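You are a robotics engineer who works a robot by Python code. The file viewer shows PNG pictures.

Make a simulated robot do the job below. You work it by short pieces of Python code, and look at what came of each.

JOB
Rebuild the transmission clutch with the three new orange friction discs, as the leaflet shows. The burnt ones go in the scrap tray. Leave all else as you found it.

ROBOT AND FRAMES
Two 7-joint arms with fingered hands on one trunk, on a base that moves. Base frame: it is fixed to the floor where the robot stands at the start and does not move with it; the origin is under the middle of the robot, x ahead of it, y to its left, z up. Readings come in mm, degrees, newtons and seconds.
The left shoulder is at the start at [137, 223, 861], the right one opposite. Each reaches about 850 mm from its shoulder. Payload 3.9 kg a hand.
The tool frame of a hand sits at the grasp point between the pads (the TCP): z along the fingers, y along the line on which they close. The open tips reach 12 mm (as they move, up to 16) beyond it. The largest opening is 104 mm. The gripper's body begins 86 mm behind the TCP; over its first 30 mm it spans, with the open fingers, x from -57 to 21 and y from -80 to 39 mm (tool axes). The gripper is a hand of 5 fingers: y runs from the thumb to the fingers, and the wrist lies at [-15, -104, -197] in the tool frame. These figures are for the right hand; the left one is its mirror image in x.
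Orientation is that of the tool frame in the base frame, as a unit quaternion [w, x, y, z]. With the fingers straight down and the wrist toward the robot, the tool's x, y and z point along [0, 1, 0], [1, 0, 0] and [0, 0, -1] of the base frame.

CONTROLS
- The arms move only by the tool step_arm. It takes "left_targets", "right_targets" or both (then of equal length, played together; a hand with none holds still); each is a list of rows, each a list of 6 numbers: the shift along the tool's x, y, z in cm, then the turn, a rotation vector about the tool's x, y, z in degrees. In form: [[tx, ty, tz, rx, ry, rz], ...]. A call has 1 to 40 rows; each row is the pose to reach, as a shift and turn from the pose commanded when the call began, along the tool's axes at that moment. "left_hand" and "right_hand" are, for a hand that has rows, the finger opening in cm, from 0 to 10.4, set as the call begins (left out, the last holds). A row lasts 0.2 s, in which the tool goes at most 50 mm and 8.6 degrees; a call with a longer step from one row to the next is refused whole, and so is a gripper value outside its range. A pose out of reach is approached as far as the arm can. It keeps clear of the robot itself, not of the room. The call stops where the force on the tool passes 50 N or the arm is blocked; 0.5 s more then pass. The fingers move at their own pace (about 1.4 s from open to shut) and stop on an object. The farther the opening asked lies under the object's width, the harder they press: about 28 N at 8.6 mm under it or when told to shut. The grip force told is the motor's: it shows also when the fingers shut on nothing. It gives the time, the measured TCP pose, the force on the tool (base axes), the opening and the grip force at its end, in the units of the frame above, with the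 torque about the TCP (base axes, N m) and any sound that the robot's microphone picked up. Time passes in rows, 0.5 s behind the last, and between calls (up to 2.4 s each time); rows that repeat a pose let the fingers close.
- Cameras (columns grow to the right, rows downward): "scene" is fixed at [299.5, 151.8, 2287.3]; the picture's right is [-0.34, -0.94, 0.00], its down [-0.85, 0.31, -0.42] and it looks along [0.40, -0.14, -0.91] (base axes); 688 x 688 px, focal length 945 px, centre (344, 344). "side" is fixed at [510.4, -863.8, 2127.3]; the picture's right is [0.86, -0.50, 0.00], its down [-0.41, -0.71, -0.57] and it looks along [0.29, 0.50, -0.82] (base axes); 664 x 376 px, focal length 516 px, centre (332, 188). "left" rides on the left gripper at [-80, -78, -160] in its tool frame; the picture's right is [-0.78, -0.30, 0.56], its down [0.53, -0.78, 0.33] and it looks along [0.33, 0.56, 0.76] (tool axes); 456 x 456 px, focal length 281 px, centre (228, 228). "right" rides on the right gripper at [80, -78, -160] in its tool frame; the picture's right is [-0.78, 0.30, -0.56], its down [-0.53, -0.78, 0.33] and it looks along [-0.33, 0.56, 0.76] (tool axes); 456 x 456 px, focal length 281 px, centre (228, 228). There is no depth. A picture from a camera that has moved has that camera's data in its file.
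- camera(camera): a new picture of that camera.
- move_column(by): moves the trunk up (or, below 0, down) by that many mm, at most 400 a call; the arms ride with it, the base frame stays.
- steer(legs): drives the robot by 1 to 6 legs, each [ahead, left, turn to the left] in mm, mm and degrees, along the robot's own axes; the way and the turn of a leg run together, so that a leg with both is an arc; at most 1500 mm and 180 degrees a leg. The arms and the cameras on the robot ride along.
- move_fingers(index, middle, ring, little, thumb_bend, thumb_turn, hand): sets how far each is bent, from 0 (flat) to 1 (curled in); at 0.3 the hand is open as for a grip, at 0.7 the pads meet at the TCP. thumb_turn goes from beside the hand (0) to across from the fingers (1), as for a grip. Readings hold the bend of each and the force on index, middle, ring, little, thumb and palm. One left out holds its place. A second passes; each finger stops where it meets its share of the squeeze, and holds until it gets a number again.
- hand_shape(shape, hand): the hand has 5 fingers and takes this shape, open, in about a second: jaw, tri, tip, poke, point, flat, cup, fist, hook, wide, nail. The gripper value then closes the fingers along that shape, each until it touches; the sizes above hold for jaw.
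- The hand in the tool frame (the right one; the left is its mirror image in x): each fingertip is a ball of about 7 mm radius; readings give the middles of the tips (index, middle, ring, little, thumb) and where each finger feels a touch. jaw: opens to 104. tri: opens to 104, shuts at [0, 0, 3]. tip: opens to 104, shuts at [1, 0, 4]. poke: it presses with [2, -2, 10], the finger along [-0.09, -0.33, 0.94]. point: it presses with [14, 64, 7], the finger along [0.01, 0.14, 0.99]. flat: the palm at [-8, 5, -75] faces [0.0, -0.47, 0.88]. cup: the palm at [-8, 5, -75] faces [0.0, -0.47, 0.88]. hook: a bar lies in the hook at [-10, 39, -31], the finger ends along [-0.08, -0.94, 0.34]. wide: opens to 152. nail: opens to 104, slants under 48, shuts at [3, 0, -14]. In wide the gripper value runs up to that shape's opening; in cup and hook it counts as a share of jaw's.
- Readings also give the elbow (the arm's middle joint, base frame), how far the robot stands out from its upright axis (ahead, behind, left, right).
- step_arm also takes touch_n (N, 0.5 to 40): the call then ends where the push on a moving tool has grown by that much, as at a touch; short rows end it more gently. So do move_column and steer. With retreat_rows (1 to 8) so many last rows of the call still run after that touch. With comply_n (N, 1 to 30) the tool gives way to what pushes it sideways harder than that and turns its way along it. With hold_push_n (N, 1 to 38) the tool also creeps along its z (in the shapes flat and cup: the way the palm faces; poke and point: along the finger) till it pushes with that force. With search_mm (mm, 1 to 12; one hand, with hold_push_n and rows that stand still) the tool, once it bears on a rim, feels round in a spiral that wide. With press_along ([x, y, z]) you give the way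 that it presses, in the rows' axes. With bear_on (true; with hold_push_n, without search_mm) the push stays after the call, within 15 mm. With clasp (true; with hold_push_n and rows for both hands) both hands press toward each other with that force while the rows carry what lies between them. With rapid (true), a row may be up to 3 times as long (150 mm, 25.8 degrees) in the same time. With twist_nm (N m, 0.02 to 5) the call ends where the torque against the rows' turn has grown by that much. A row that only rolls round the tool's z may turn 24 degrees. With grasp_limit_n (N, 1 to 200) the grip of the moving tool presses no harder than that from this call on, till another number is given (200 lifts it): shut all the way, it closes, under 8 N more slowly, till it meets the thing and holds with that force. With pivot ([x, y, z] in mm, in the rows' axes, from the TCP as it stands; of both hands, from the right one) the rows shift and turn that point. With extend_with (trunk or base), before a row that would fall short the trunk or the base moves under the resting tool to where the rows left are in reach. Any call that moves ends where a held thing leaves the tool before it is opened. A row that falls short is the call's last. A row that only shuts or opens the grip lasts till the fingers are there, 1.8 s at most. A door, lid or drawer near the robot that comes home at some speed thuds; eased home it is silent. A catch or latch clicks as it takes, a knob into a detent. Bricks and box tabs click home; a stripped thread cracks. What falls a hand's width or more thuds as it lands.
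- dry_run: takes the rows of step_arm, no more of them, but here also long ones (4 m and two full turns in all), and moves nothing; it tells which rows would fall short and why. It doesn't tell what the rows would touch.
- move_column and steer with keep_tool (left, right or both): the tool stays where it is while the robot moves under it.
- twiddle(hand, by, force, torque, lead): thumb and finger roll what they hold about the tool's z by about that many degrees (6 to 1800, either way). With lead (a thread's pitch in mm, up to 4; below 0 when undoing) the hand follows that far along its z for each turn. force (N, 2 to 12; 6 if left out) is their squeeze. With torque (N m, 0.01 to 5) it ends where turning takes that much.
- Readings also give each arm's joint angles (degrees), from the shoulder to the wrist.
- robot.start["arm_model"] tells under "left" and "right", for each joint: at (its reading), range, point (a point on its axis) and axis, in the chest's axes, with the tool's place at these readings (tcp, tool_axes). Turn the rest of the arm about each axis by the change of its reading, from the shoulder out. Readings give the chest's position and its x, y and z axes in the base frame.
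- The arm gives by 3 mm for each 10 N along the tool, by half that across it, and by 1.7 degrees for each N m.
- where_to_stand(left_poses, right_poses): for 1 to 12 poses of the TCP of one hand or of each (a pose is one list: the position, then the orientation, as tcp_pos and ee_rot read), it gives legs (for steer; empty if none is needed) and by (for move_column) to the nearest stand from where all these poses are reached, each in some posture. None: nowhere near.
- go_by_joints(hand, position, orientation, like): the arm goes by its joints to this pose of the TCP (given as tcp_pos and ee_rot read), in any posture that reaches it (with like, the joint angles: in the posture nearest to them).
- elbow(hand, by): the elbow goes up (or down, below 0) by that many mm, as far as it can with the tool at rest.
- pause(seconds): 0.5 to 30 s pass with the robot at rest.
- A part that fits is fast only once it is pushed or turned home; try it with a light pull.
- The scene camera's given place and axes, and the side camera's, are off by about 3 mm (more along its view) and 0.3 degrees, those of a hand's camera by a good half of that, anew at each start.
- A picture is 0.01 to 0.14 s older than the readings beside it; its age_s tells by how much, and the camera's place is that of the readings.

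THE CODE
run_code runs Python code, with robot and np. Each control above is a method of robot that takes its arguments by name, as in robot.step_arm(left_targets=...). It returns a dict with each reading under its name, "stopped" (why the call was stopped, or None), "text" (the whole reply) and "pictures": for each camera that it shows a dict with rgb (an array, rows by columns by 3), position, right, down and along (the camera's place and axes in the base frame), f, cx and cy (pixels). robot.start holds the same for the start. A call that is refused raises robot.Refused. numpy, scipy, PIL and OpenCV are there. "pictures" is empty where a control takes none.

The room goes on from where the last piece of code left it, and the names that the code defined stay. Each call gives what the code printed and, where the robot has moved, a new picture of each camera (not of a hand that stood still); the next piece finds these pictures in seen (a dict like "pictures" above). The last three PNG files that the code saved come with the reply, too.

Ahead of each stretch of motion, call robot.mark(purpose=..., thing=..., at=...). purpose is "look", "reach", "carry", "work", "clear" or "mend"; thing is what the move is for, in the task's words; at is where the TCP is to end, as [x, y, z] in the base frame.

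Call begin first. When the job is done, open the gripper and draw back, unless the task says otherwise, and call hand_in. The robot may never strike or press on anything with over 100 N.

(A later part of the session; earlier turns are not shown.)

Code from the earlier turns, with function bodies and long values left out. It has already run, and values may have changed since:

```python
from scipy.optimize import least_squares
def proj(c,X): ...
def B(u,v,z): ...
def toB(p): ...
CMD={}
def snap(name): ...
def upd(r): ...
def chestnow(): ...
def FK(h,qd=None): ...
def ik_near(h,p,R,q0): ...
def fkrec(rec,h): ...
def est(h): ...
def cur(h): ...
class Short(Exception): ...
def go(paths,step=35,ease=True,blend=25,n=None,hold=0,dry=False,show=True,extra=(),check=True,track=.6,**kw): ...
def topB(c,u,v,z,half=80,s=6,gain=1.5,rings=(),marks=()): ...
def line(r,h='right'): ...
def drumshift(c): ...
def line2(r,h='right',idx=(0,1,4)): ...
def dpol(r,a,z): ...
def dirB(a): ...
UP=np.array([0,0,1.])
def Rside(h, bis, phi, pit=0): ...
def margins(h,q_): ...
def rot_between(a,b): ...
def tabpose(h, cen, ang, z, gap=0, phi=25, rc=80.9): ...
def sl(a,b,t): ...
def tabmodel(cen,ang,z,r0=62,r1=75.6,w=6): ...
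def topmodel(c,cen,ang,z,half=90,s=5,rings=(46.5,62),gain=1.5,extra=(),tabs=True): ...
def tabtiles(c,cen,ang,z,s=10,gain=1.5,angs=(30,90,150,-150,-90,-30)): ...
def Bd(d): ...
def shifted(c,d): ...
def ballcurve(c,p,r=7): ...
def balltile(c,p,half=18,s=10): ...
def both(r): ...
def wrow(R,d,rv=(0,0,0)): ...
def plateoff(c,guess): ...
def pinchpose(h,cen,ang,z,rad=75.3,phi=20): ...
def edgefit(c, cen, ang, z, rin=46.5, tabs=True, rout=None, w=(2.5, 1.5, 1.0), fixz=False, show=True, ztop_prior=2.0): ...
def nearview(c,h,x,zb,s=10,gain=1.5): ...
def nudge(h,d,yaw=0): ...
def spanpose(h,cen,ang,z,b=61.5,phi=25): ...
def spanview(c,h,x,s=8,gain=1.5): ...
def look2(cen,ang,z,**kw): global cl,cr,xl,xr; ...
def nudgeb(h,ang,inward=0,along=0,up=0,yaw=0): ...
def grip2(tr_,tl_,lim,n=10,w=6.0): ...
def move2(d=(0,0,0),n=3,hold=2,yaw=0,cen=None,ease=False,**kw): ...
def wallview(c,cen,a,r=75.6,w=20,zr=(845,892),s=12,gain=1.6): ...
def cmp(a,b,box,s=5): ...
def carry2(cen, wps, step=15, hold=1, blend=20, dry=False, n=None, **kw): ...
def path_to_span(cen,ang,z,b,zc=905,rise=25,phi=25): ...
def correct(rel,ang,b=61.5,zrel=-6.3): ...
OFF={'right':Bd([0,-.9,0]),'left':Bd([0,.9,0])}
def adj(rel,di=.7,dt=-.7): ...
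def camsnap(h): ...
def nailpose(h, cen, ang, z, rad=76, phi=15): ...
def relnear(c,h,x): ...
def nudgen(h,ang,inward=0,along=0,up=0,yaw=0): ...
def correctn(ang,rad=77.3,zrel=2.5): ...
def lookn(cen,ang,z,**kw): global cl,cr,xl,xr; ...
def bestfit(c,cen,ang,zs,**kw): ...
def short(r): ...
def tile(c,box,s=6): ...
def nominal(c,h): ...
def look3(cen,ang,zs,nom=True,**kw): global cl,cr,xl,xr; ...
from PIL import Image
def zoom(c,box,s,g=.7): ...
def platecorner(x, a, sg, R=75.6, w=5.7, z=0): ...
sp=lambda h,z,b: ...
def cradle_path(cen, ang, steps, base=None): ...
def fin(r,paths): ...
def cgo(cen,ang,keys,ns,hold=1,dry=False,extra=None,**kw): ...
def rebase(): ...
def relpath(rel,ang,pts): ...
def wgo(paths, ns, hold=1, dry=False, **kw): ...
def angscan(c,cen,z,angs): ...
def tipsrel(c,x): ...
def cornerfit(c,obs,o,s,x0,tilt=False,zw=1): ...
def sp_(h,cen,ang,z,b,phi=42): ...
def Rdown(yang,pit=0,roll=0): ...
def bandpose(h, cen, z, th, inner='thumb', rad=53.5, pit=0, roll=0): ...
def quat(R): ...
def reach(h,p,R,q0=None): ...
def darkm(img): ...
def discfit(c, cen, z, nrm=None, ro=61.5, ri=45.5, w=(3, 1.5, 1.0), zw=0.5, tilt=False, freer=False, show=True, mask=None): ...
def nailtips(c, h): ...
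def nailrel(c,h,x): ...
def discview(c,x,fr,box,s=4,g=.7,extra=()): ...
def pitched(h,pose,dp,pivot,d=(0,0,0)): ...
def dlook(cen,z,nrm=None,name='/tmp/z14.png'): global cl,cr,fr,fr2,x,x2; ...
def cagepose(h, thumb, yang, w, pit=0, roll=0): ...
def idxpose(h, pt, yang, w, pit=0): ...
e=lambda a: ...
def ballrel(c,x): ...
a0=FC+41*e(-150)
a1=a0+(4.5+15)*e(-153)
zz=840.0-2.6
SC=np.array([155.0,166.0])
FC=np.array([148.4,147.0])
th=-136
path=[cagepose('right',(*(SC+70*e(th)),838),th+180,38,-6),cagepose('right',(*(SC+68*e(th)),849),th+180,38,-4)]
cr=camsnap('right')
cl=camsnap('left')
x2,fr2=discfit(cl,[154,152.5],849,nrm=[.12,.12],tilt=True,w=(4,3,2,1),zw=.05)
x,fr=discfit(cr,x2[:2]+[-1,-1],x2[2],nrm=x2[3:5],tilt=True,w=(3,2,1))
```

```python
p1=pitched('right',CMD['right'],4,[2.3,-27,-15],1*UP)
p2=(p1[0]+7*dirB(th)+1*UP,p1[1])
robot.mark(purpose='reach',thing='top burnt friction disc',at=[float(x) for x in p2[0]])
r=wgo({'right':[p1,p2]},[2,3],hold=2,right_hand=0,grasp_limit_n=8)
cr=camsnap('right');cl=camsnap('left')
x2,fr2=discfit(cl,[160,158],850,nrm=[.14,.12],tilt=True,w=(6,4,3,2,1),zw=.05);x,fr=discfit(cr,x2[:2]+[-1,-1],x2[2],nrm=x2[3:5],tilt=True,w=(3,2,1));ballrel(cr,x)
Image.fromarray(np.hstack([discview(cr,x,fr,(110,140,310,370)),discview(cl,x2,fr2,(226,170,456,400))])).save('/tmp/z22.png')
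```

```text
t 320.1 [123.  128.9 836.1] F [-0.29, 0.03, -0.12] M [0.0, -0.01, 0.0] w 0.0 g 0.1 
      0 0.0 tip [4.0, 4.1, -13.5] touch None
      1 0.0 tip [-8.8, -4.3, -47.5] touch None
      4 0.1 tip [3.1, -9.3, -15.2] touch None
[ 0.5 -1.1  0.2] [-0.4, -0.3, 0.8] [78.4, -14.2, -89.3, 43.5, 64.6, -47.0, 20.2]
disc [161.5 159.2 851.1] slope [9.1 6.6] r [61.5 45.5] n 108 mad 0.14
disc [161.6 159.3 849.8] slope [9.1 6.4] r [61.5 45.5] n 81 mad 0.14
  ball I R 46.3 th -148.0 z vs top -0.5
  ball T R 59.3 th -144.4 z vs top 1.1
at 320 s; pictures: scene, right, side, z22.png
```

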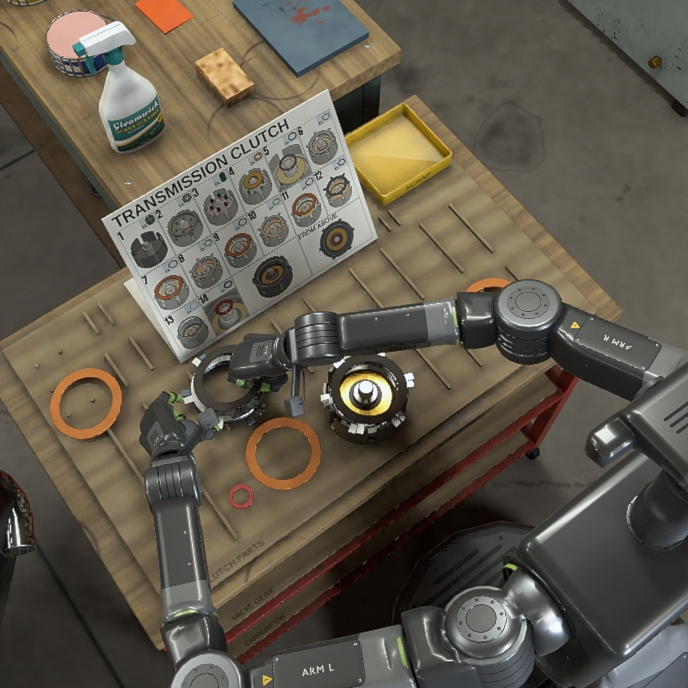

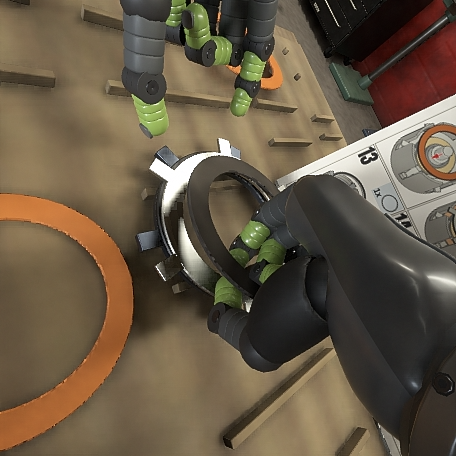

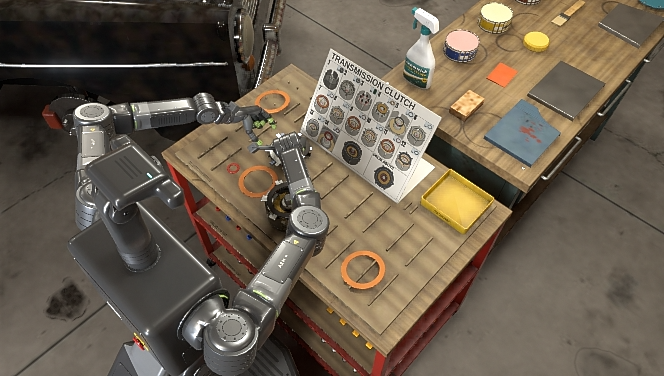

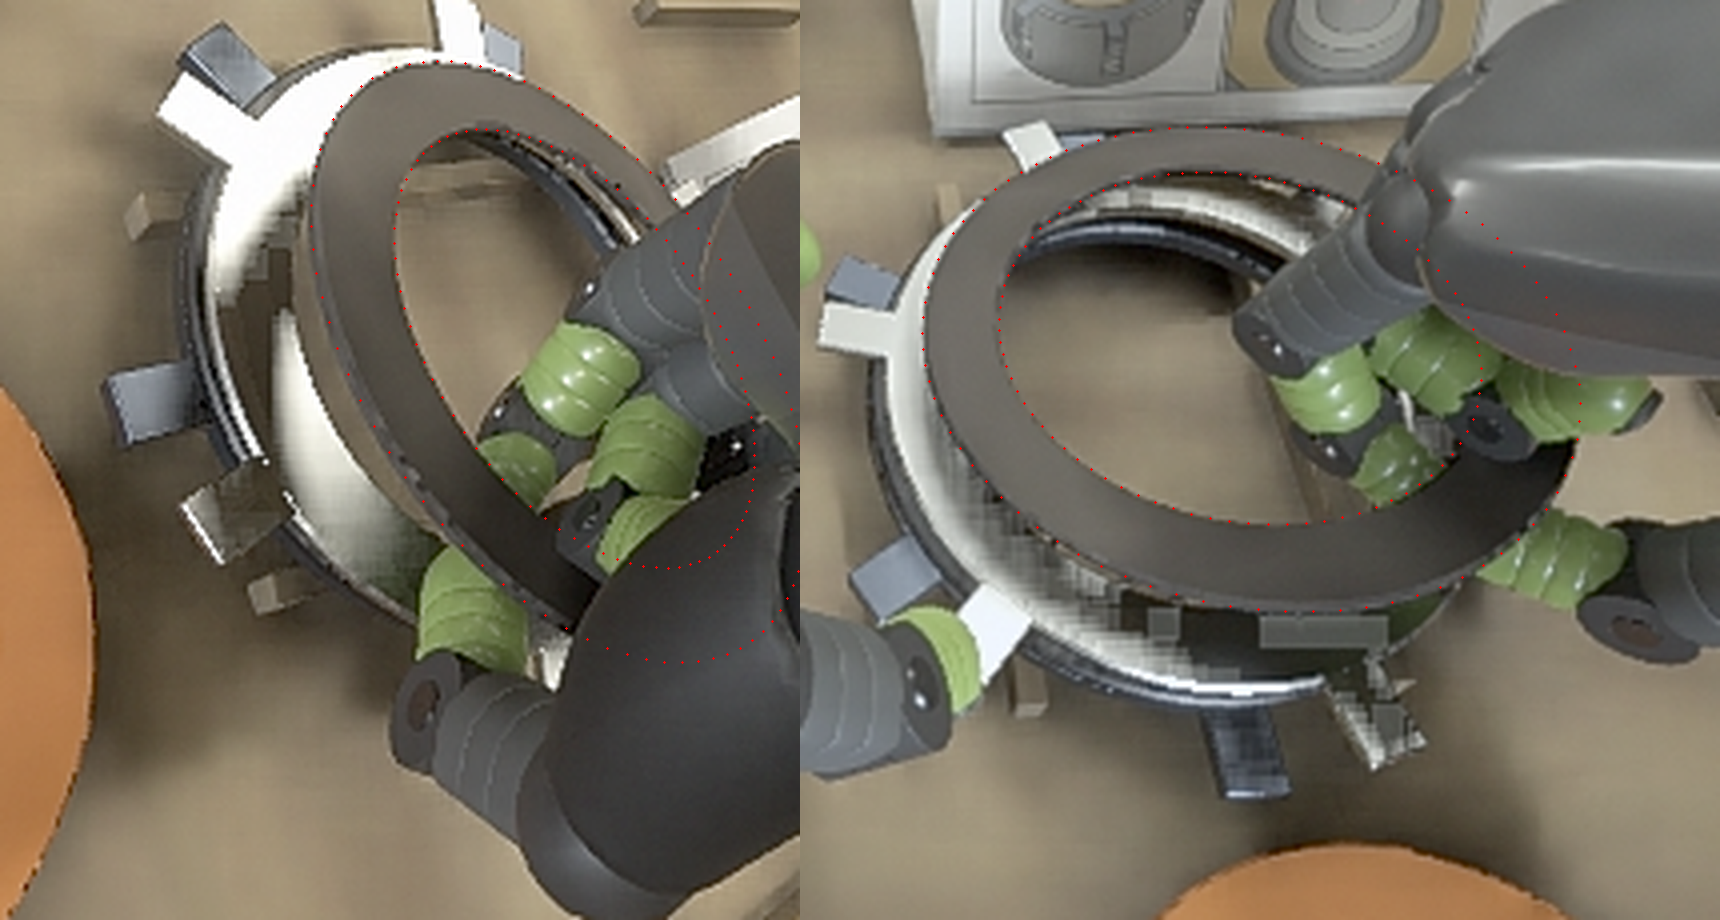

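```python
JT={'right':np.array([3.2,-2.2,-14.5]),'left':np.array([-3.2,-2.2,-14.5])}
def jpose(h,pt,yang,pit=0,roll=0):
    R=Rdown(yang,pit,roll);return B(*pt)-R.apply(JT[h])+OFF[h],R
print(toB(CMD['right'][0]+CMD['right'][1].apply(JT['right'])))
path=[jpose('right',(140,142,895),40,-8),jpose('right',(168,161,928),36,-16),jpose('right',(188,172,950),32,-20),jpose('right',(188,140,975),24,-20)]
print([reach('right',*p) for p in path])
for pt,pit in(((380,-344,930),-30),((380,-344,930),-40),((360,-344,930),-30),((318,-344,864),-15),((318,-344,864),-25)):
    print(pt,pit,reach('right',*jpose('right',pt,-4,pit),q0=[70,20,-85,60,70,-30,20]))
wgo({'right':path},[4,3,3,3],dry=True)
```

```text
[118.62590023 130.80803831 850.31443848]
[(array([ 81., -13., -88.,  46.,  58., -44.,  30.]), np.float64(0.0)), (array([ 83., -16., -88.,  41.,  51., -39.,  37.]), np.float64(0.0)), (array([ 84., -21., -89.,  34.,  48., -36.,  42.]), np.float64(0.0)), (array([ 86., -14., -87.,  47.,  38., -48.,  56.]), np.float64(0.0))]
(380, -344, 930) -30 (array([ 82.,   9., -84.,   8.,  69., -13.,  16.]), np.float64(1.2))
(380, -344, 930) -40 (array([ 71.,  13., -46.,  25.,  -2., -12.,  51.]), np.float64(0.1))
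(360, -344, 930) -30 (array([ 78.,  21., -76.,  35.,  31., -23.,  48.]), np.float64(0.0))
(318, -344, 864) -15 (array([ 78.,  23., -86.,  37.,  54., -31.,  37.]), np.float64(0.0))
(318, -344, 864) -25 (array([ 69.,  26., -71.,  47.,  24., -29.,  52.]), np.float64(0.0))
13 every row is in reach
right fingertips at the last pose, as now bent (base frame): [[968.0, 111.0, 977.0], [962.0, 88.0, 1006.0], [968.0, 73.0, 1013.0], [973.0, 62.0, 1018.0], [960.0, 102.0, 974.0]]
at 320 s; pictures: scene, side
```

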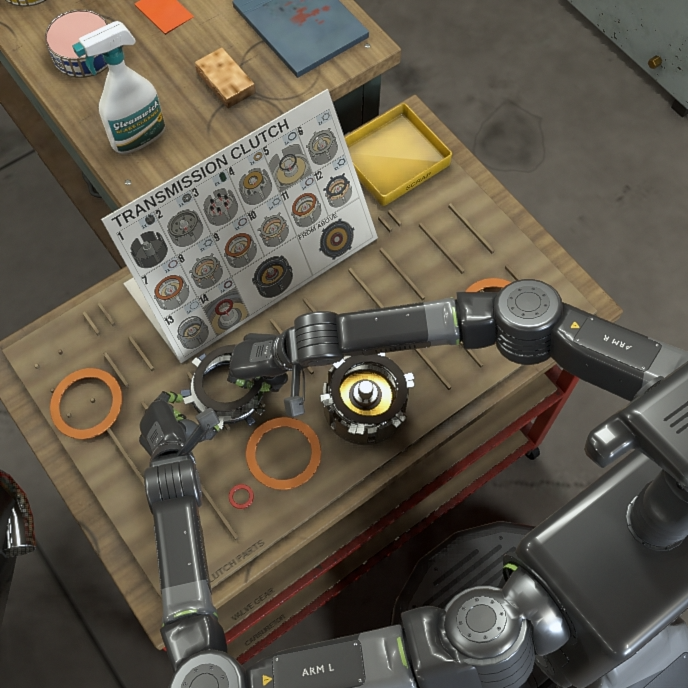

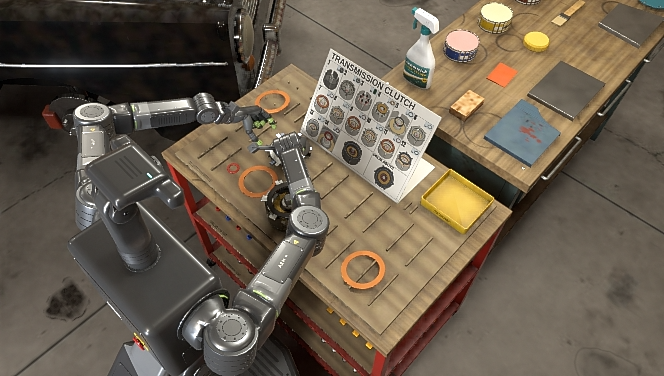

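```python
robot.mark(purpose='carry',thing='top burnt friction disc',at=[float(x) for x in path[-1][0]])
r=wgo({'right':path},[4,4,3,3],hold=0)
cr=camsnap('right');cl=camsnap('left')
xs=edgefit(cl,[155.3,167],45.2,836.6,rin=46.5)
```

```text
t 323.3 [195.4 137.6 962.7] F None M [-0.01, 0.0, 0.0] w 0.0 g 7.8 
      0 0.0 tip [4.2, 3.4, -14.1] touch None
      1 1.1 tip [-8.1, -1.7, -57.9] touch [-6.5, -2.9, -34.6]
      4 0.0 tip [2.1, -7.3, -15.6] touch None
[-0.4 -1.4  0.6] [-0.4, -0.2, -0.1] [89.1, -13.4, -91.6, 49.6, 40.5, -47.6, 59.7]
fit u,v,z,ang [155.3  167.17 837.83  45.12] n 91 mad 0.13
at 323 s; pictures: scene, right, side
```

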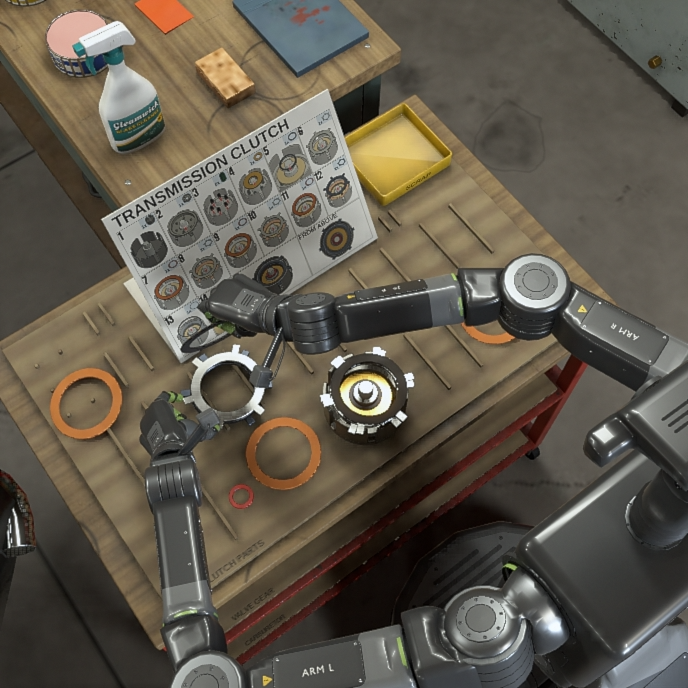

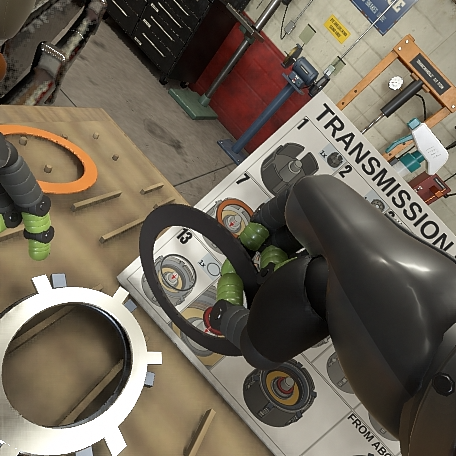

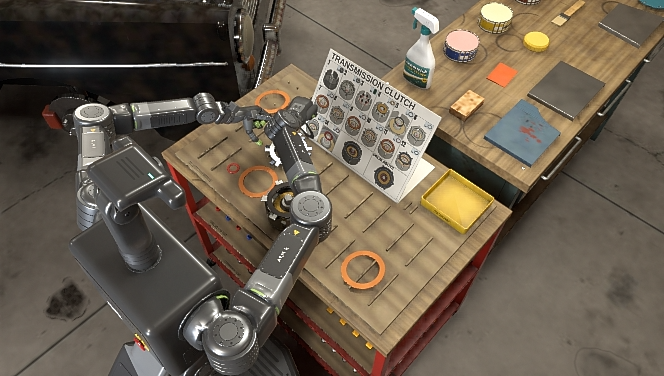

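```python
Image.fromarray(np.hstack([zoom(cr,(120,180,320,380),4),zoom(cl,(256,20,456,220),4)])).save('/tmp/z23.png')
sc=snap('scene');Image.fromarray(zoom(sc,(160,260,300,400),6)).save('/tmp/z24.png')
```

```text
at 323 s; pictures: z23.png, z24.png
```

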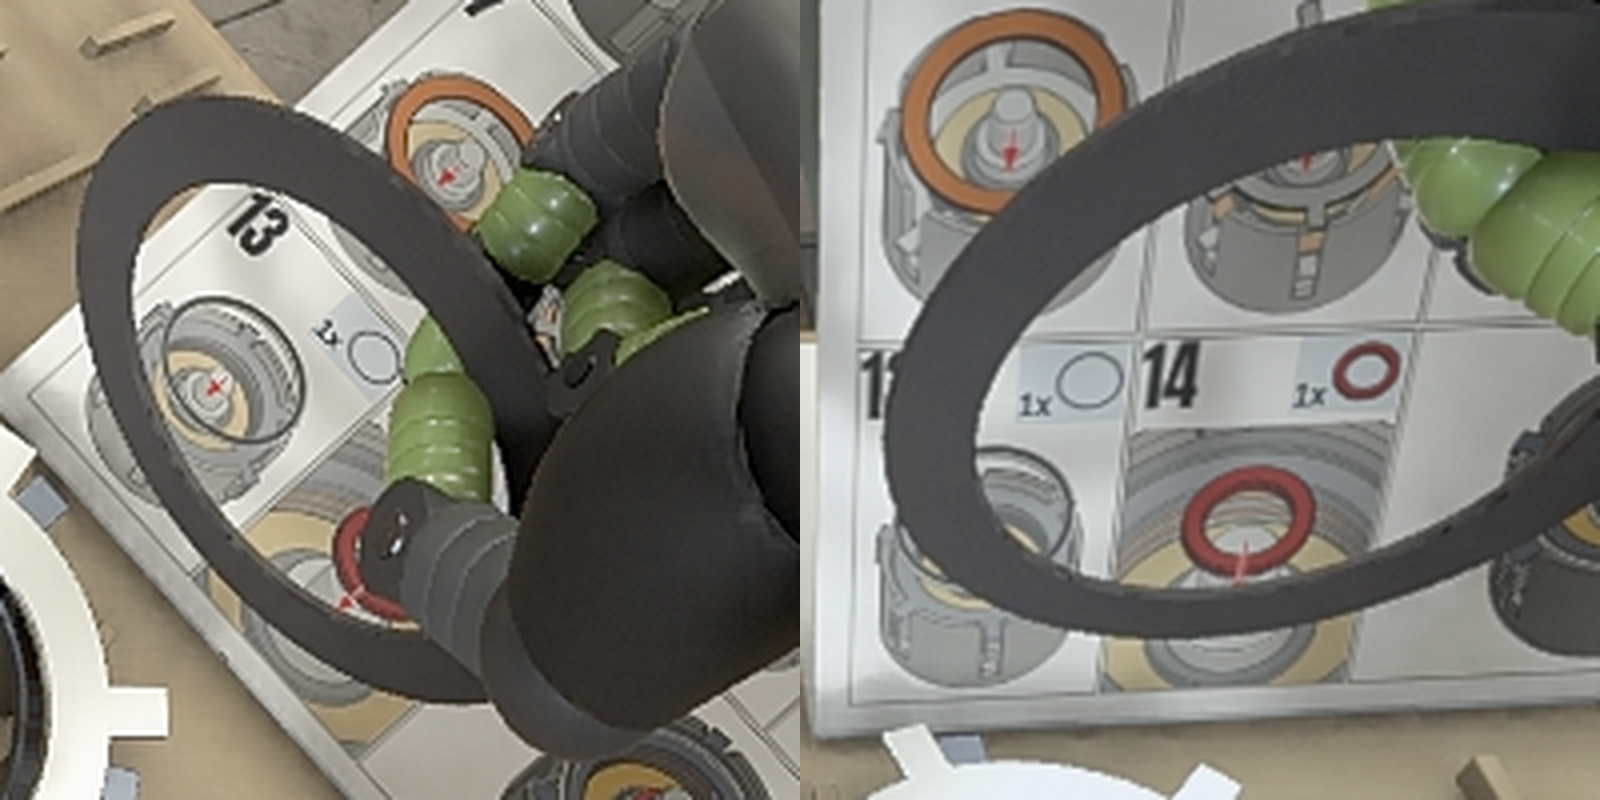

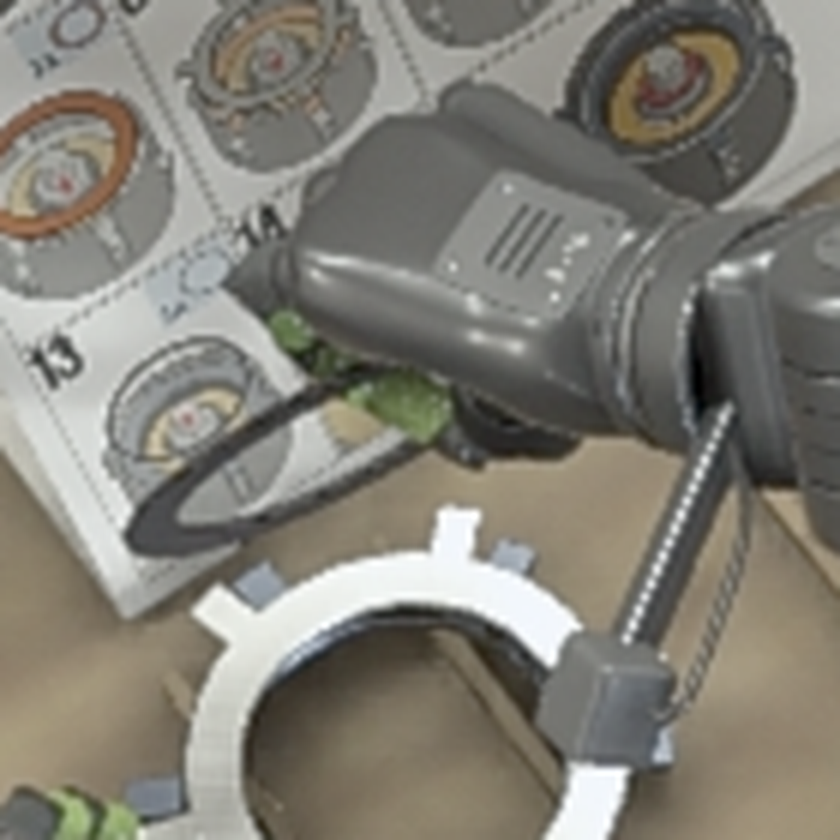

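```python
def ray(c,u,v): return np.array(c['along'])+(u-c['cx'])/c['f']*np.array(c['right'])+(v-c['cy'])/c['f']*np.array(c['down'])
def ringpts(obs,c0,n0,ro=61.5,ri=45.5):
    def f(x):
        n=x[3:6]/np.linalg.norm(x[3:6]);r=[np.linalg.norm(x[3:6])-1]
        for c,o,s,po,pi in obs:
            for pts,rad in((po,ro),(pi,ri)):
                for u,v in pts:
                    d=ray(c,u/s+o[0],v/s+o[1]);q=c['position']+d*((x[:3]-c['position'])@n)/(d@n);r.append(np.linalg.norm(q-x[:3])-rad)
        return np.array(r)
    s=least_squares(f,np.r_[c0,n0],loss='soft_l1');n=s.x[3:6]/np.linalg.norm(s.x[3:6])
    print('centre',toB(s.x[:3]).round(1),'normal (u,v,z)',np.round([n@dirB(0),n@dirB(90),n[2]],2),'rms',np.std(s.fun).round(2));return s.x[:3],n
obs=[(cr,(120,180),4,[(78,260),(120,135),(215,98),(330,135),(440,225),(125,450),(220,590),(330,670),(440,703)],[(130,280),(160,212),(225,184),(330,225),(420,300),(165,450),(260,565),(370,620)]),
     (cl,(256,20),4,[(85,430),(130,310),(260,180),(440,70),(160,585),(350,637),(570,590)],[(175,440),(230,320),(400,200),(580,142),(240,565),(400,590),(620,505)])]
c3,n3=ringpts(obs,B(205,160,930),dirB(10)*.8+UP*.5)
A=np.radians(np.arange(0,360,5));e1=np.cross(n3,UP);e1/=np.linalg.norm(e1);e2=np.cross(n3,e1)
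ring=c3+61.5*(np.cos(A)[:,None]*e1+np.sin(A)[:,None]*e2);rb=np.array([toB(p) for p in ring])
print('lowest',rb[rb[:,2].argmin()].round(1),'farthest',rb[rb[:,0].argmax()].round(1))
print('in tool frame',cr['R'].inv().apply(c3-cr['tcp']).round(1),cr['R'].inv().apply(n3).round(2))
# leaflet plane from the scene and side cameras
sd=snap('side')
def tri(a,pa,b,pb):
    d1=ray(a,*pa);d2=ray(b,*pb);t=np.linalg.lstsq(np.c_[d1,-d2],b['position']-a['position'],rcond=None)[0];return toB((a['position']+t[0]*d1+b['position']+t[1]*d2)/2).round(0)
print('leaflet top left',tri(sc,(101.5,218.5),sd,(330,48)),'top right',tri(sc,(328,89.5),sd,(441,116)),'foot right',tri(sc,(377.5,238),sd,(397.5,202.5)))
for nm,pa,pb in(('near left',(385,204),(421,198.5)),('near right',(452,157),(464,226.5)),('far right',(406,103),(494,196.5))): print('tray',nm,tri(sc,pa,sd,pb))
```

```text
centre [200.1 147.3 938.9] normal (u,v,z) [ 0.97 -0.12  0.2 ] rms 2.44
lowest [212.2 145.8 878.7] farthest [214.3 176.5 886.7]
in tool frame [ 7.6 -0.8 26.3] [-0.5   0.86  0.11]
leaflet top left [ 391.  205. 1084.] top right [ 390. -212. 1087.] foot right [ 245. -215.  821.]
tray near left [ 289. -263.  840.]
tray near right [ 288. -417.  858.]
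tray far right [ 433. -423.  862.]
at 323 s; pictures: none, as the robot has not moved
```

```python
path=[jpose('right',(190,-40,975),18,-18),jpose('right',(205,-255,975),10,-18),jpose('right',(275,-340,975),8,-22),jpose('right',(358,-350,968),8,-30)]
print([reach('right',*p,q0=[75,15,-85,60,50,-35,40]) for p in path])
robot.mark(purpose='carry',thing='top burnt friction disc',at=[float(x) for x in path[-1][0]])
r=wgo({'right':path},[5,5,3,4],hold=0)
cr=camsnap('right')
sc=snap('scene');sd=snap('side')
Image.fromarray(np.hstack([zoom(sc,(330,70,490,230),5),zoom(sd,(390,120,550,280),5)])).save('/tmp/z25.png')
```

```text
[(array([ 84.,  16., -82.,  80.,  36., -58.,  58.]), np.float64(0.0)), (array([ 82.,  42., -80.,  89.,  43., -51.,  50.]), np.float64(0.0)), (array([ 83.,  41., -81.,  69.,  53., -35.,  34.]), np.float64(0.0)), (array([ 81.,  25., -73.,  35.,  73., -20.,   2.]), np.float64(0.1))]
t 327.7 [ 368.7 -353.2  959.4] F None M [0.0, 0.02, 0.03] w 0.0 g 7.6 
      0 0.1 tip [5.8, 1.2, -13.8] touch None
      1 1.2 tip [-8.1, -1.7, -57.9] touch [-6.7, -1.8, -32.6]
      4 0.0 tip [3.4, -6.6, -14.8] touch None
[ 1.2 -0.4  2.8] [0.0, -0.6, -1.1] [86.4, 26.5, -91.6, 36.8, 79.4, -15.8, 11.3]
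at 328 s; pictures: scene, right, side, z25.png
```

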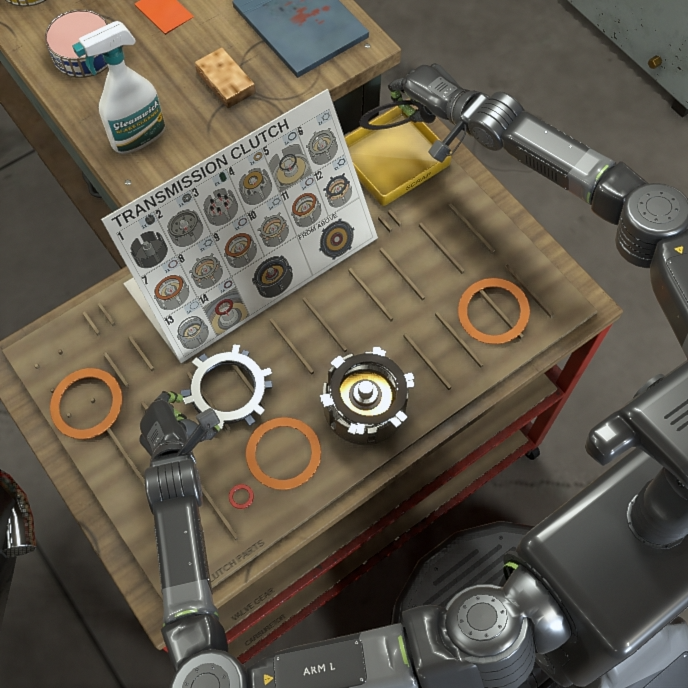

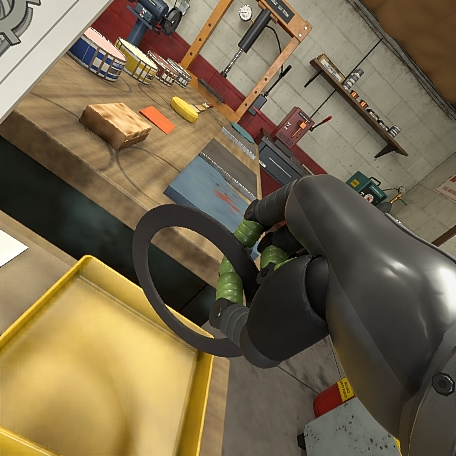

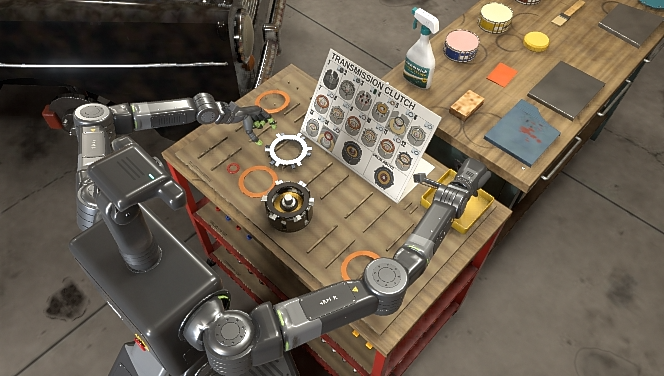

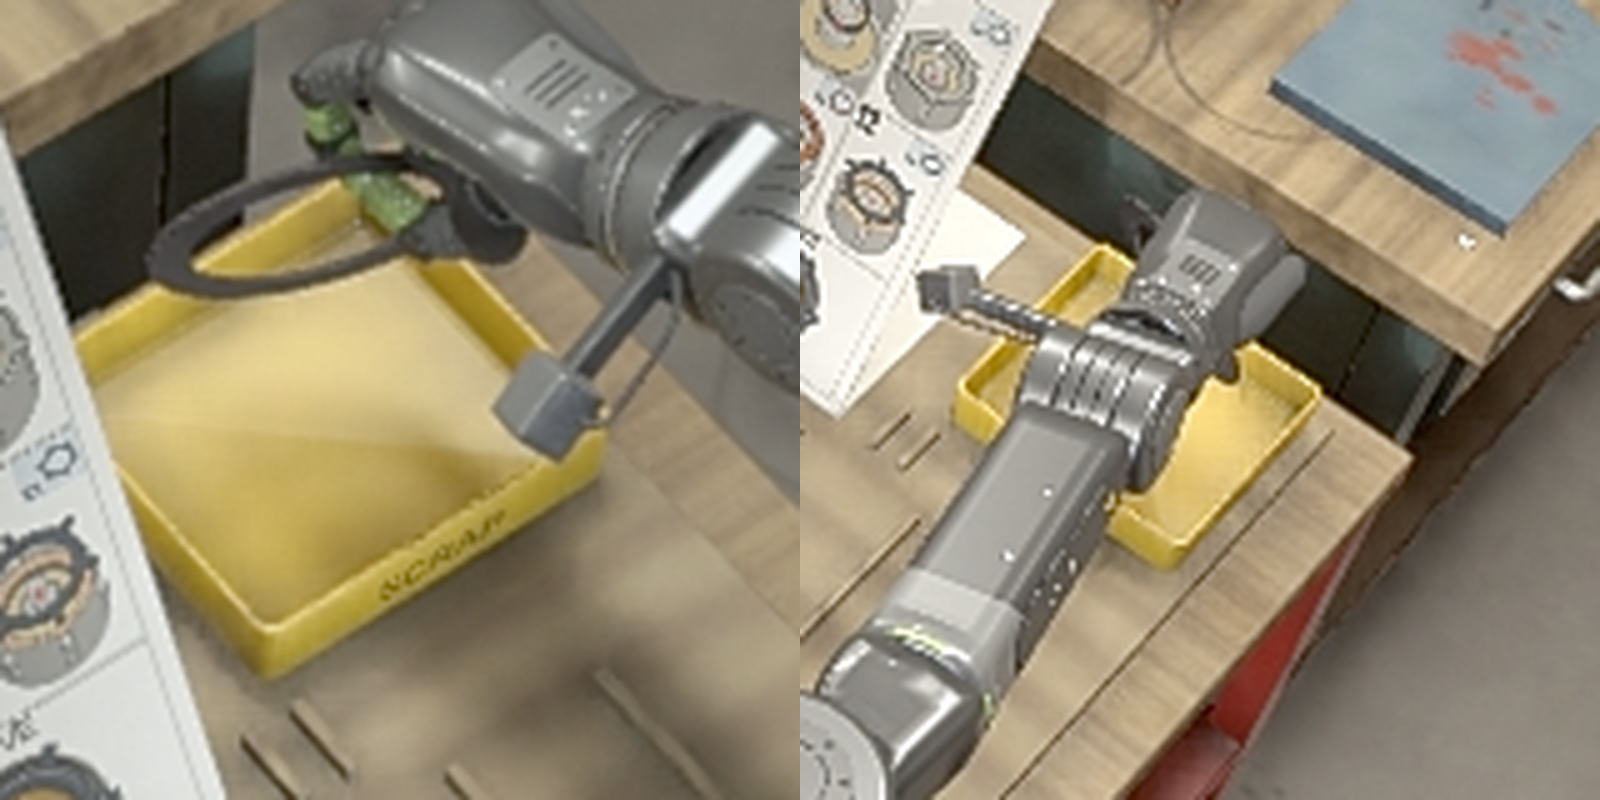

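```python
Image.fromarray(zoom(cr,(0,180,300,456),4)).save('/tmp/z26.png')
def onz(c,u,v,z):
    d=ray(c,u,v);return toB(c['position']+d*(z-c['position'][2])/d[2]).round(0)
print('far left',tri(cr,(87,257),sd,(390+300/5,120+245/5)))
for nm,(u,v) in(('near left',(268,630)),('near right',(603,440)),('far right',(340,180))): print(nm,onz(sc,330+u/5,70+v/5,849))
for nm,(u,v) in(('near left',(160,385)),('near right',(365,540)),('far right',(518,388)),('far left',(302,245))): print(nm,onz(sd,390+u/5,120+v/5,849))
```

```text
far left [ 442. -264.  844.]
near left [ 295. -266.  849.]
near right [ 288. -417.  849.]
far right [ 441. -412.  849.]
near left [ 296. -265.  849.]
near right [ 291. -417.  849.]
far right [ 442. -422.  849.]
far left [ 441. -264.  849.]
at 328 s; pictures: z26.png
```

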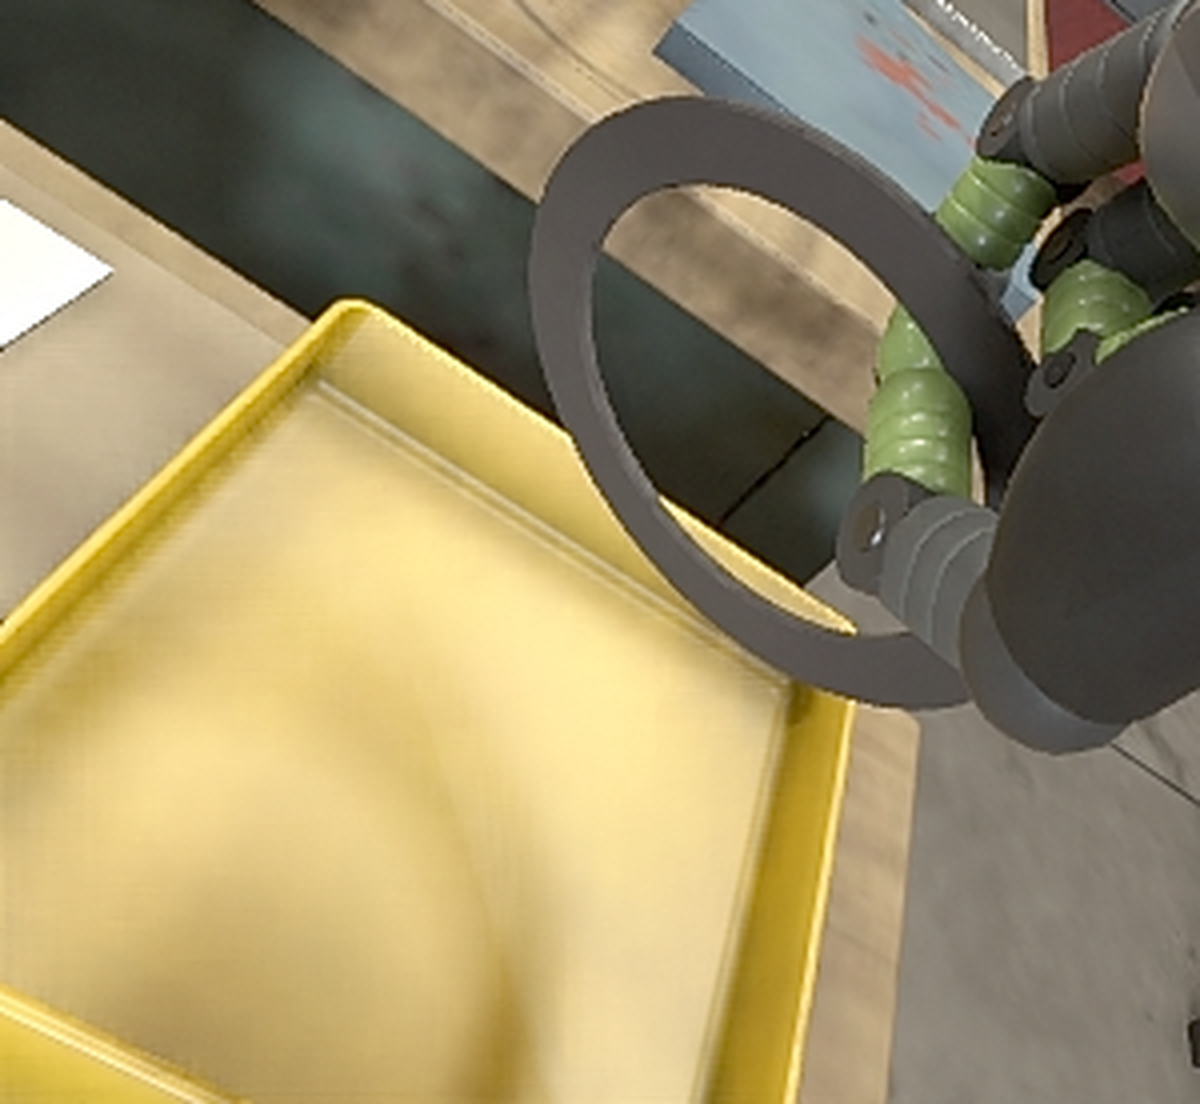

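```python
obs=[(cr,(0,180),4,[(528,280),(570,140),(680,96),(800,125),(900,195),(570,440),(660,575),(780,672),(930,708)],[(592,300),(620,215),(700,184),(800,215),(880,285),(625,440),(720,555),(840,628)]),
     (sc,(330,70),5,[(148,265),(200,208),(300,166),(220,297),(330,278)],[(192,265),(240,222),(300,198),(250,280),(350,252)])]
c3,n3=ringpts(obs,B(375,-345,935),dirB(0)*.9+UP*.3)
e1=np.cross(n3,UP);e1/=np.linalg.norm(e1);e2=np.cross(n3,e1)
ring=c3+61.5*(np.cos(A)[:,None]*e1+np.sin(A)[:,None]*e2);rb=np.array([toB(p) for p in ring])
print('lowest',rb[rb[:,2].argmin()].round(1),'v range',rb[:,1].min().round(),rb[:,1].max().round())
print('in tool frame',cr['R'].inv().apply(c3-cr['tcp']).round(1),cr['R'].inv().apply(n3).round(2))
for u,v,z in((320,383,818),(790,683,818),(352,300,846),(852,690,846)): print(onz(cr,u/4,180+v/4,z))
```

```text
centre [ 377.6 -344.3  935.8] normal (u,v,z) [ 0.89 -0.35  0.3 ] rms 3.6
lowest [ 394.8 -351.1  877.2] v range -402.0 -287.0
in tool frame [ 9.5 -2.7 25.7] [-0.47  0.87  0.16]
[ 440. -270.  818.]
[ 441. -423.  818.]
[ 441. -265.  846.]
[ 424. -427.  846.]
at 328 s; pictures: none, as the robot has not moved
```

```python
path=[jpose('right',(358,-347,930),10,-30),jpose('right',(354,-345,912),12,-29),jpose('right',(340,-341,897),13,-26),jpose('right',(328,-338,880),13,-22),jpose('right',(322,-337,868),13,-19)]
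robot.mark(purpose='carry',thing='top burnt friction disc',at=[float(x) for x in path[-1][0]])
r=wgo({'right':path},[3,2,2,2,2],hold=0)
cr=camsnap('right');sc=snap('scene');sd=snap('side')
Image.fromarray(np.hstack([zoom(sc,(330,70,490,230),5),zoom(cr,(60,130,327,397),3)[:800]])).save('/tmp/z27.png')
```

```text
t 330.3 [ 328.6 -340.2  858.4] F None M [-0.01, -0.01, 0.01] w 0.0 g 7.8 
      0 0.1 tip [4.0, 2.4, -14.2] touch None
      1 0.1 tip [-7.5, -2.8, -58.8] touch None
      4 0.0 tip [1.8, -6.0, -15.2] touch None
[-0.8 -0.7  3.4] [-0.2, 0.2, -1.1] [78.7, 25.8, -88.5, 35.9, 91.4, -20.3, -6.2]
at 330 s; pictures: scene, right, side, z27.png
```

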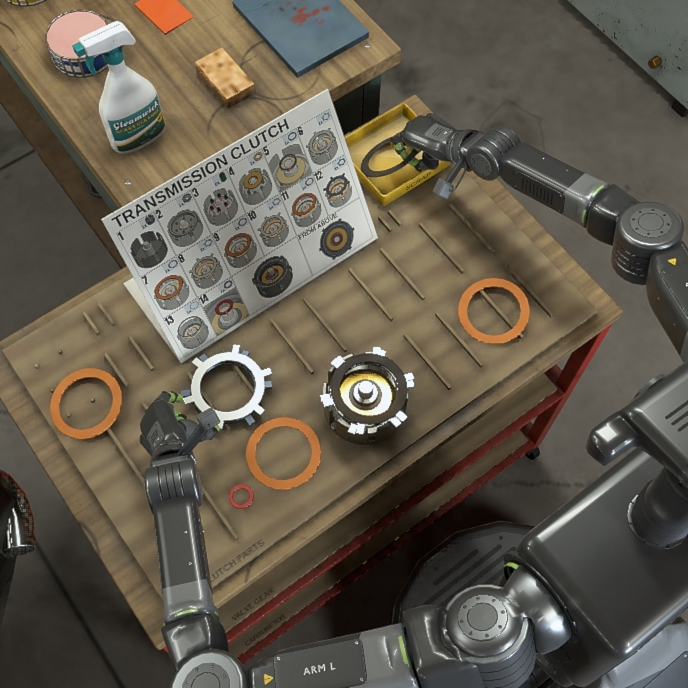

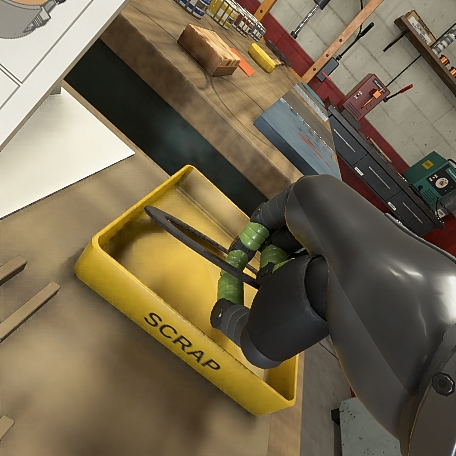

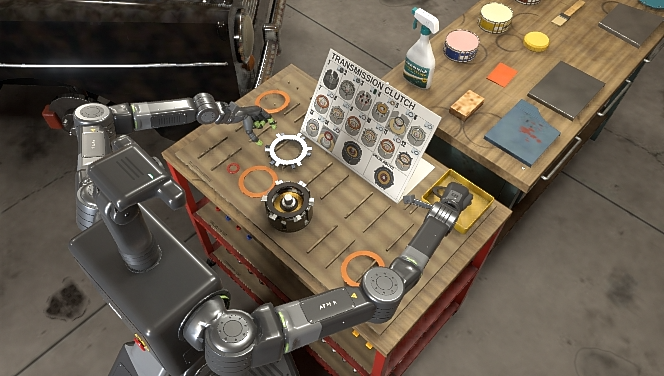

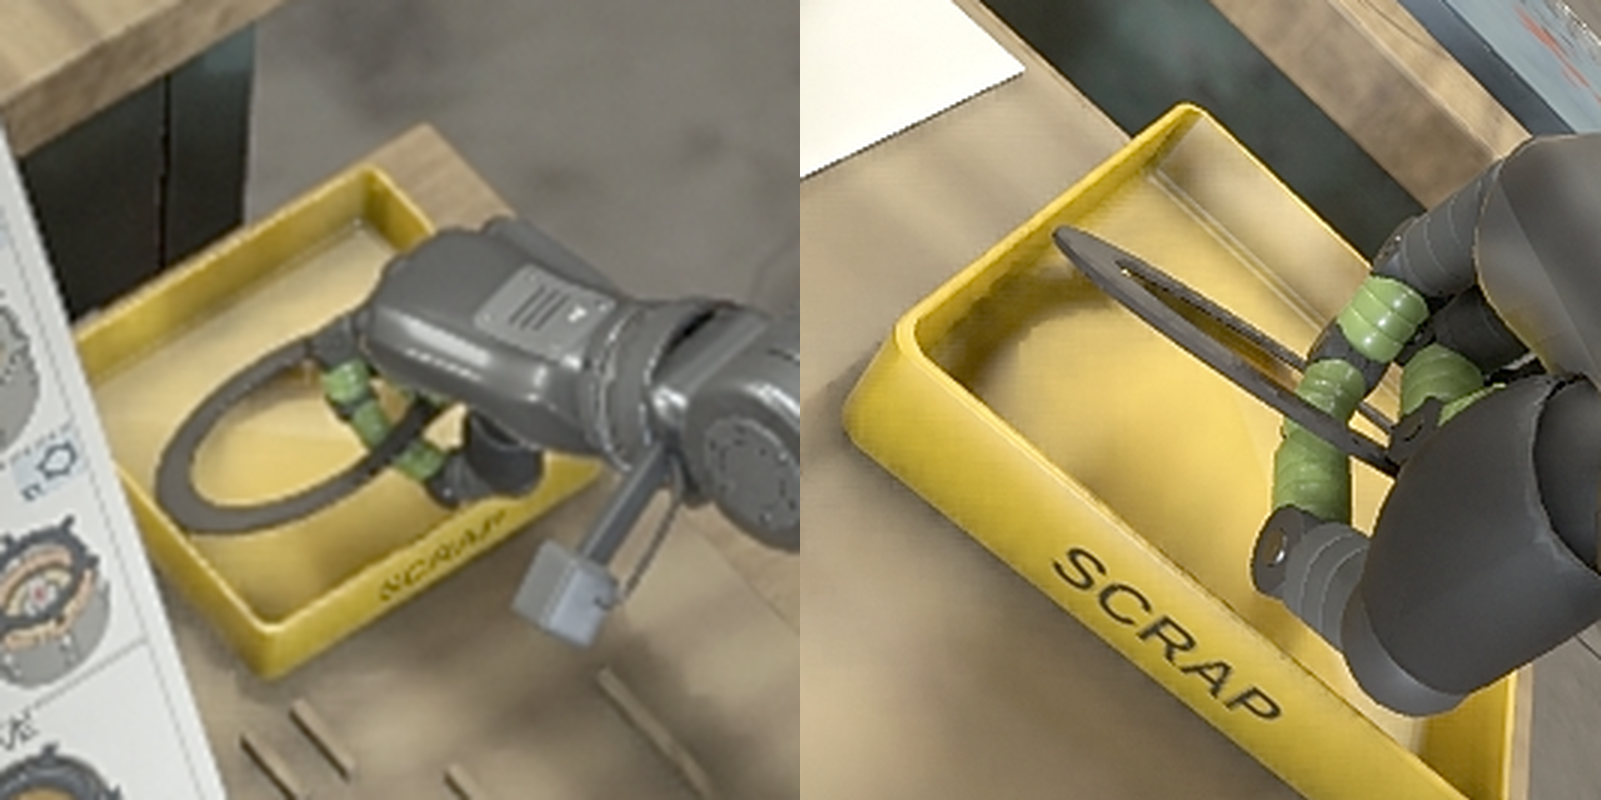

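```python
obs=[(sc,(330,70),5,[(155,490),(180,425),(240,365),(300,338),(215,535),(300,520),(380,468),(425,412)],[(192,478),(215,425),(280,378),(230,508),(310,490),(380,440)]),
     (cr,(60,130),3,[(255,235),(400,305),(520,395)],[(320,265)])]
c3,n3=ringpts(obs,B(355,-338,850),dirB(0)*.6+UP*.8)
e1=np.cross(n3,UP);e1/=np.linalg.norm(e1);e2=np.cross(n3,e1)
ring=c3+61.5*(np.cos(A)[:,None]*e1+np.sin(A)[:,None]*e2);rb=np.array([toB(p) for p in ring])
print('lowest',rb[rb[:,2].argmin()].round(1),'highest',rb[rb[:,2].argmax()].round(1),'v range',rb[:,1].min().round(),rb[:,1].max().round())
```

```text
centre [ 393.9 -359.6  783.8] normal (u,v,z) [-0.98  0.2  -0.02] rms 12.77
lowest [ 395.  -359.8  722.3] highest [ 392.8 -359.3  845.3] v range -420.0 -299.0
at 330 s; pictures: none, as the robot has not moved
```

```python
def ringpx(obs,c0,n0,ro=61.5,ri=45.5):
    A=np.radians(np.arange(0,360,.5))
    def ringof(x,rad):
        n=x[3:6]/np.linalg.norm(x[3:6]);e1=np.cross(n,[.01,.02,1]);e1/=np.linalg.norm(e1);e2=np.cross(n,e1)
        return x[:3]+rad*(np.cos(A)[:,None]*e1+np.sin(A)[:,None]*e2)
    def f(x):
        r=[(np.linalg.norm(x[3:6])-1)*10]
        for c,o,s,po,pi in obs:
            for pts,rad in((po,ro),(pi,ri)):
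                if not len(pts): continue
                uv=proj(c,ringof(x,rad));T=np.roll(uv,-1,0)-np.roll(uv,1,0);T/=np.linalg.norm(T,axis=1)[:,None]+1e-9
                for p in np.array(pts)/s+o:
                    k=np.linalg.norm(uv-p,axis=1).argmin();d=p-uv[k];r.append(d[0]*T[k,1]-d[1]*T[k,0])
        return np.array(r)
    s=least_squares(f,np.r_[c0,n0],loss='soft_l1',diff_step=1e-4);n=s.x[3:6]/np.linalg.norm(s.x[3:6])
    rb=np.array([toB(p) for p in ringof(s.x,ro)])
    print('centre',toB(s.x[:3]).round(1),'normal',np.round([n@dirB(0),n@dirB(90),n[2]],2),'rms px',np.std(s.fun).round(2),'lowest',rb[rb[:,2].argmin()].round(1),'highest',rb[rb[:,2].argmax()].round(1),'v range',rb[:,1].min().round(),rb[:,1].max().round())
    return s.x[:3],n
c3,n3=ringpx(obs,B(352,-338,858),dirB(0)*.65+UP*.75)
```

```text
centre [ 352. -338.  858.] normal [0.57 0.18 0.8 ] rms px 4.29 lowest [ 399.1 -323.7  821.1] highest [ 304.9 -352.2  894.9] v range -399.0 -277.0
at 330 s; pictures: none, as the robot has not moved
```

```python
def ringpx(obs,c0,n0,ro=61.5,ri=45.5):
    A=np.radians(np.arange(0,360,.5));n0=np.array(n0)/np.linalg.norm(n0);a1=np.cross(n0,[.01,.02,1]);a1/=np.linalg.norm(a1);a2=np.cross(n0,a1)
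    def un(x):
        n=n0+x[3]/60*a1+x[4]/60*a2;return c0+x[:3],n/np.linalg.norm(n)
    def ringof(x,rad):
        c,n=un(x);e1=a1-n*(n@a1);e1/=np.linalg.norm(e1);e2=np.cross(n,e1)
        return c+rad*(np.cos(A)[:,None]*e1+np.sin(A)[:,None]*e2)
    def f(x):
        r=list(x*.01)
        for c,o,s,po,pi in obs:
            for pts,rad in((po,ro),(pi,ri)):
                if not len(pts): continue
                uv=proj(c,ringof(x,rad));T=np.roll(uv,-1,0)-np.roll(uv,1,0);T/=np.linalg.norm(T,axis=1)[:,None]+1e-9
                for p in np.array(pts)/s+o:
                    k=np.linalg.norm(uv-p,axis=1).argmin();d=p-uv[k];r.append(d[0]*T[k,1]-d[1]*T[k,0])
        return np.array(r)
    x=np.zeros(5)
    for it in range(40):
        r=f(x);J=np.array([(f(x+.3*np.eye(5)[i])-f(x-.3*np.eye(5)[i]))/.6 for i in range(5)]).T;w=1/np.sqrt(1+r*r)**.5
        dx=np.linalg.lstsq(J*w[:,None],-r*w,rcond=None)[0];x=x+dx*min(1,4/(np.linalg.norm(dx)+1e-9))*.7
    c,n=un(x);rb=np.array([toB(p) for p in ringof(x,ro)])
    print('centre',toB(c).round(1),'normal',np.round([n@dirB(0),n@dirB(90),n[2]],2),'rms px',np.std(f(x)).round(2),'lowest',rb[rb[:,2].argmin()].round(1),'highest',rb[rb[:,2].argmax()].round(1),'v range',rb[:,1].min().round(),rb[:,1].max().round())
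    return c,n
c3,n3=ringpx(obs,B(352,-338,858),dirB(0)*.65+UP*.75)
```

```text
centre [ 357.1 -327.9  854.2] normal [0.58 0.21 0.79] rms px 0.66 lowest [ 402.7 -311.3  816.4] highest [ 311.5 -344.5  892. ] v range -388.0 -268.0
at 330 s; pictures: none, as the robot has not moved
```

```python
p1=jpose('right',(334,-343,863),10,-20)
robot.mark(purpose='carry',thing='top burnt friction disc',at=[float(x) for x in p1[0]])
r=wgo({'right':[p1]},[3],hold=0)
p2=(p1[0]+8*UP,p1[1])
robot.mark(purpose='clear',thing='top burnt friction disc',at=[float(x) for x in p2[0]])
r=wgo({'right':[p1,p2]},[2,2],hold=0,right_hand=5.4)
cr=camsnap('right');sc=snap('scene');sd=snap('side')
Image.fromarray(np.hstack([zoom(sc,(330,70,490,230),5),zoom(cr,(60,130,327,397),3)[:800]])).save('/tmp/z28.png')
```

```text
t 331.4 [ 340.9 -346.9  853.6] F None M [0.0, 0.04, 0.02] w 0.0 g 8.4 
      0 0.0 tip [4.0, 2.4, -14.2] touch None
      1 0.0 tip [-7.5, -2.8, -58.8] touch None
      4 0.0 tip [1.8, -6.0, -15.2] touch None
[-0.6 -1.1  3.4] [-1.1, 0.1, 0.0] [77.8, 21.6, -85.9, 27.6, 93.7, -20.0, -10.5]
t 333.4 [ 340.6 -346.1  861.7] F None M [-0.01, -0.01, 0.02] w 54.1 g 0.1 
      0 0.0 tip [0.3, 33.8, -8.7] touch None
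      1 0.0 tip [-8.7, -4.3, -46.7] touch None
      4 0.0 tip [-0.5, -35.5, -11.3] touch None
[-0.9 -0.3  3.6] [0.6, -0.6, -0.2] [78.8, 22.6, -87.3, 29.8, 91.7, -20.3, -7.0]
at 333 s; pictures: scene, right, side, z28.png
```

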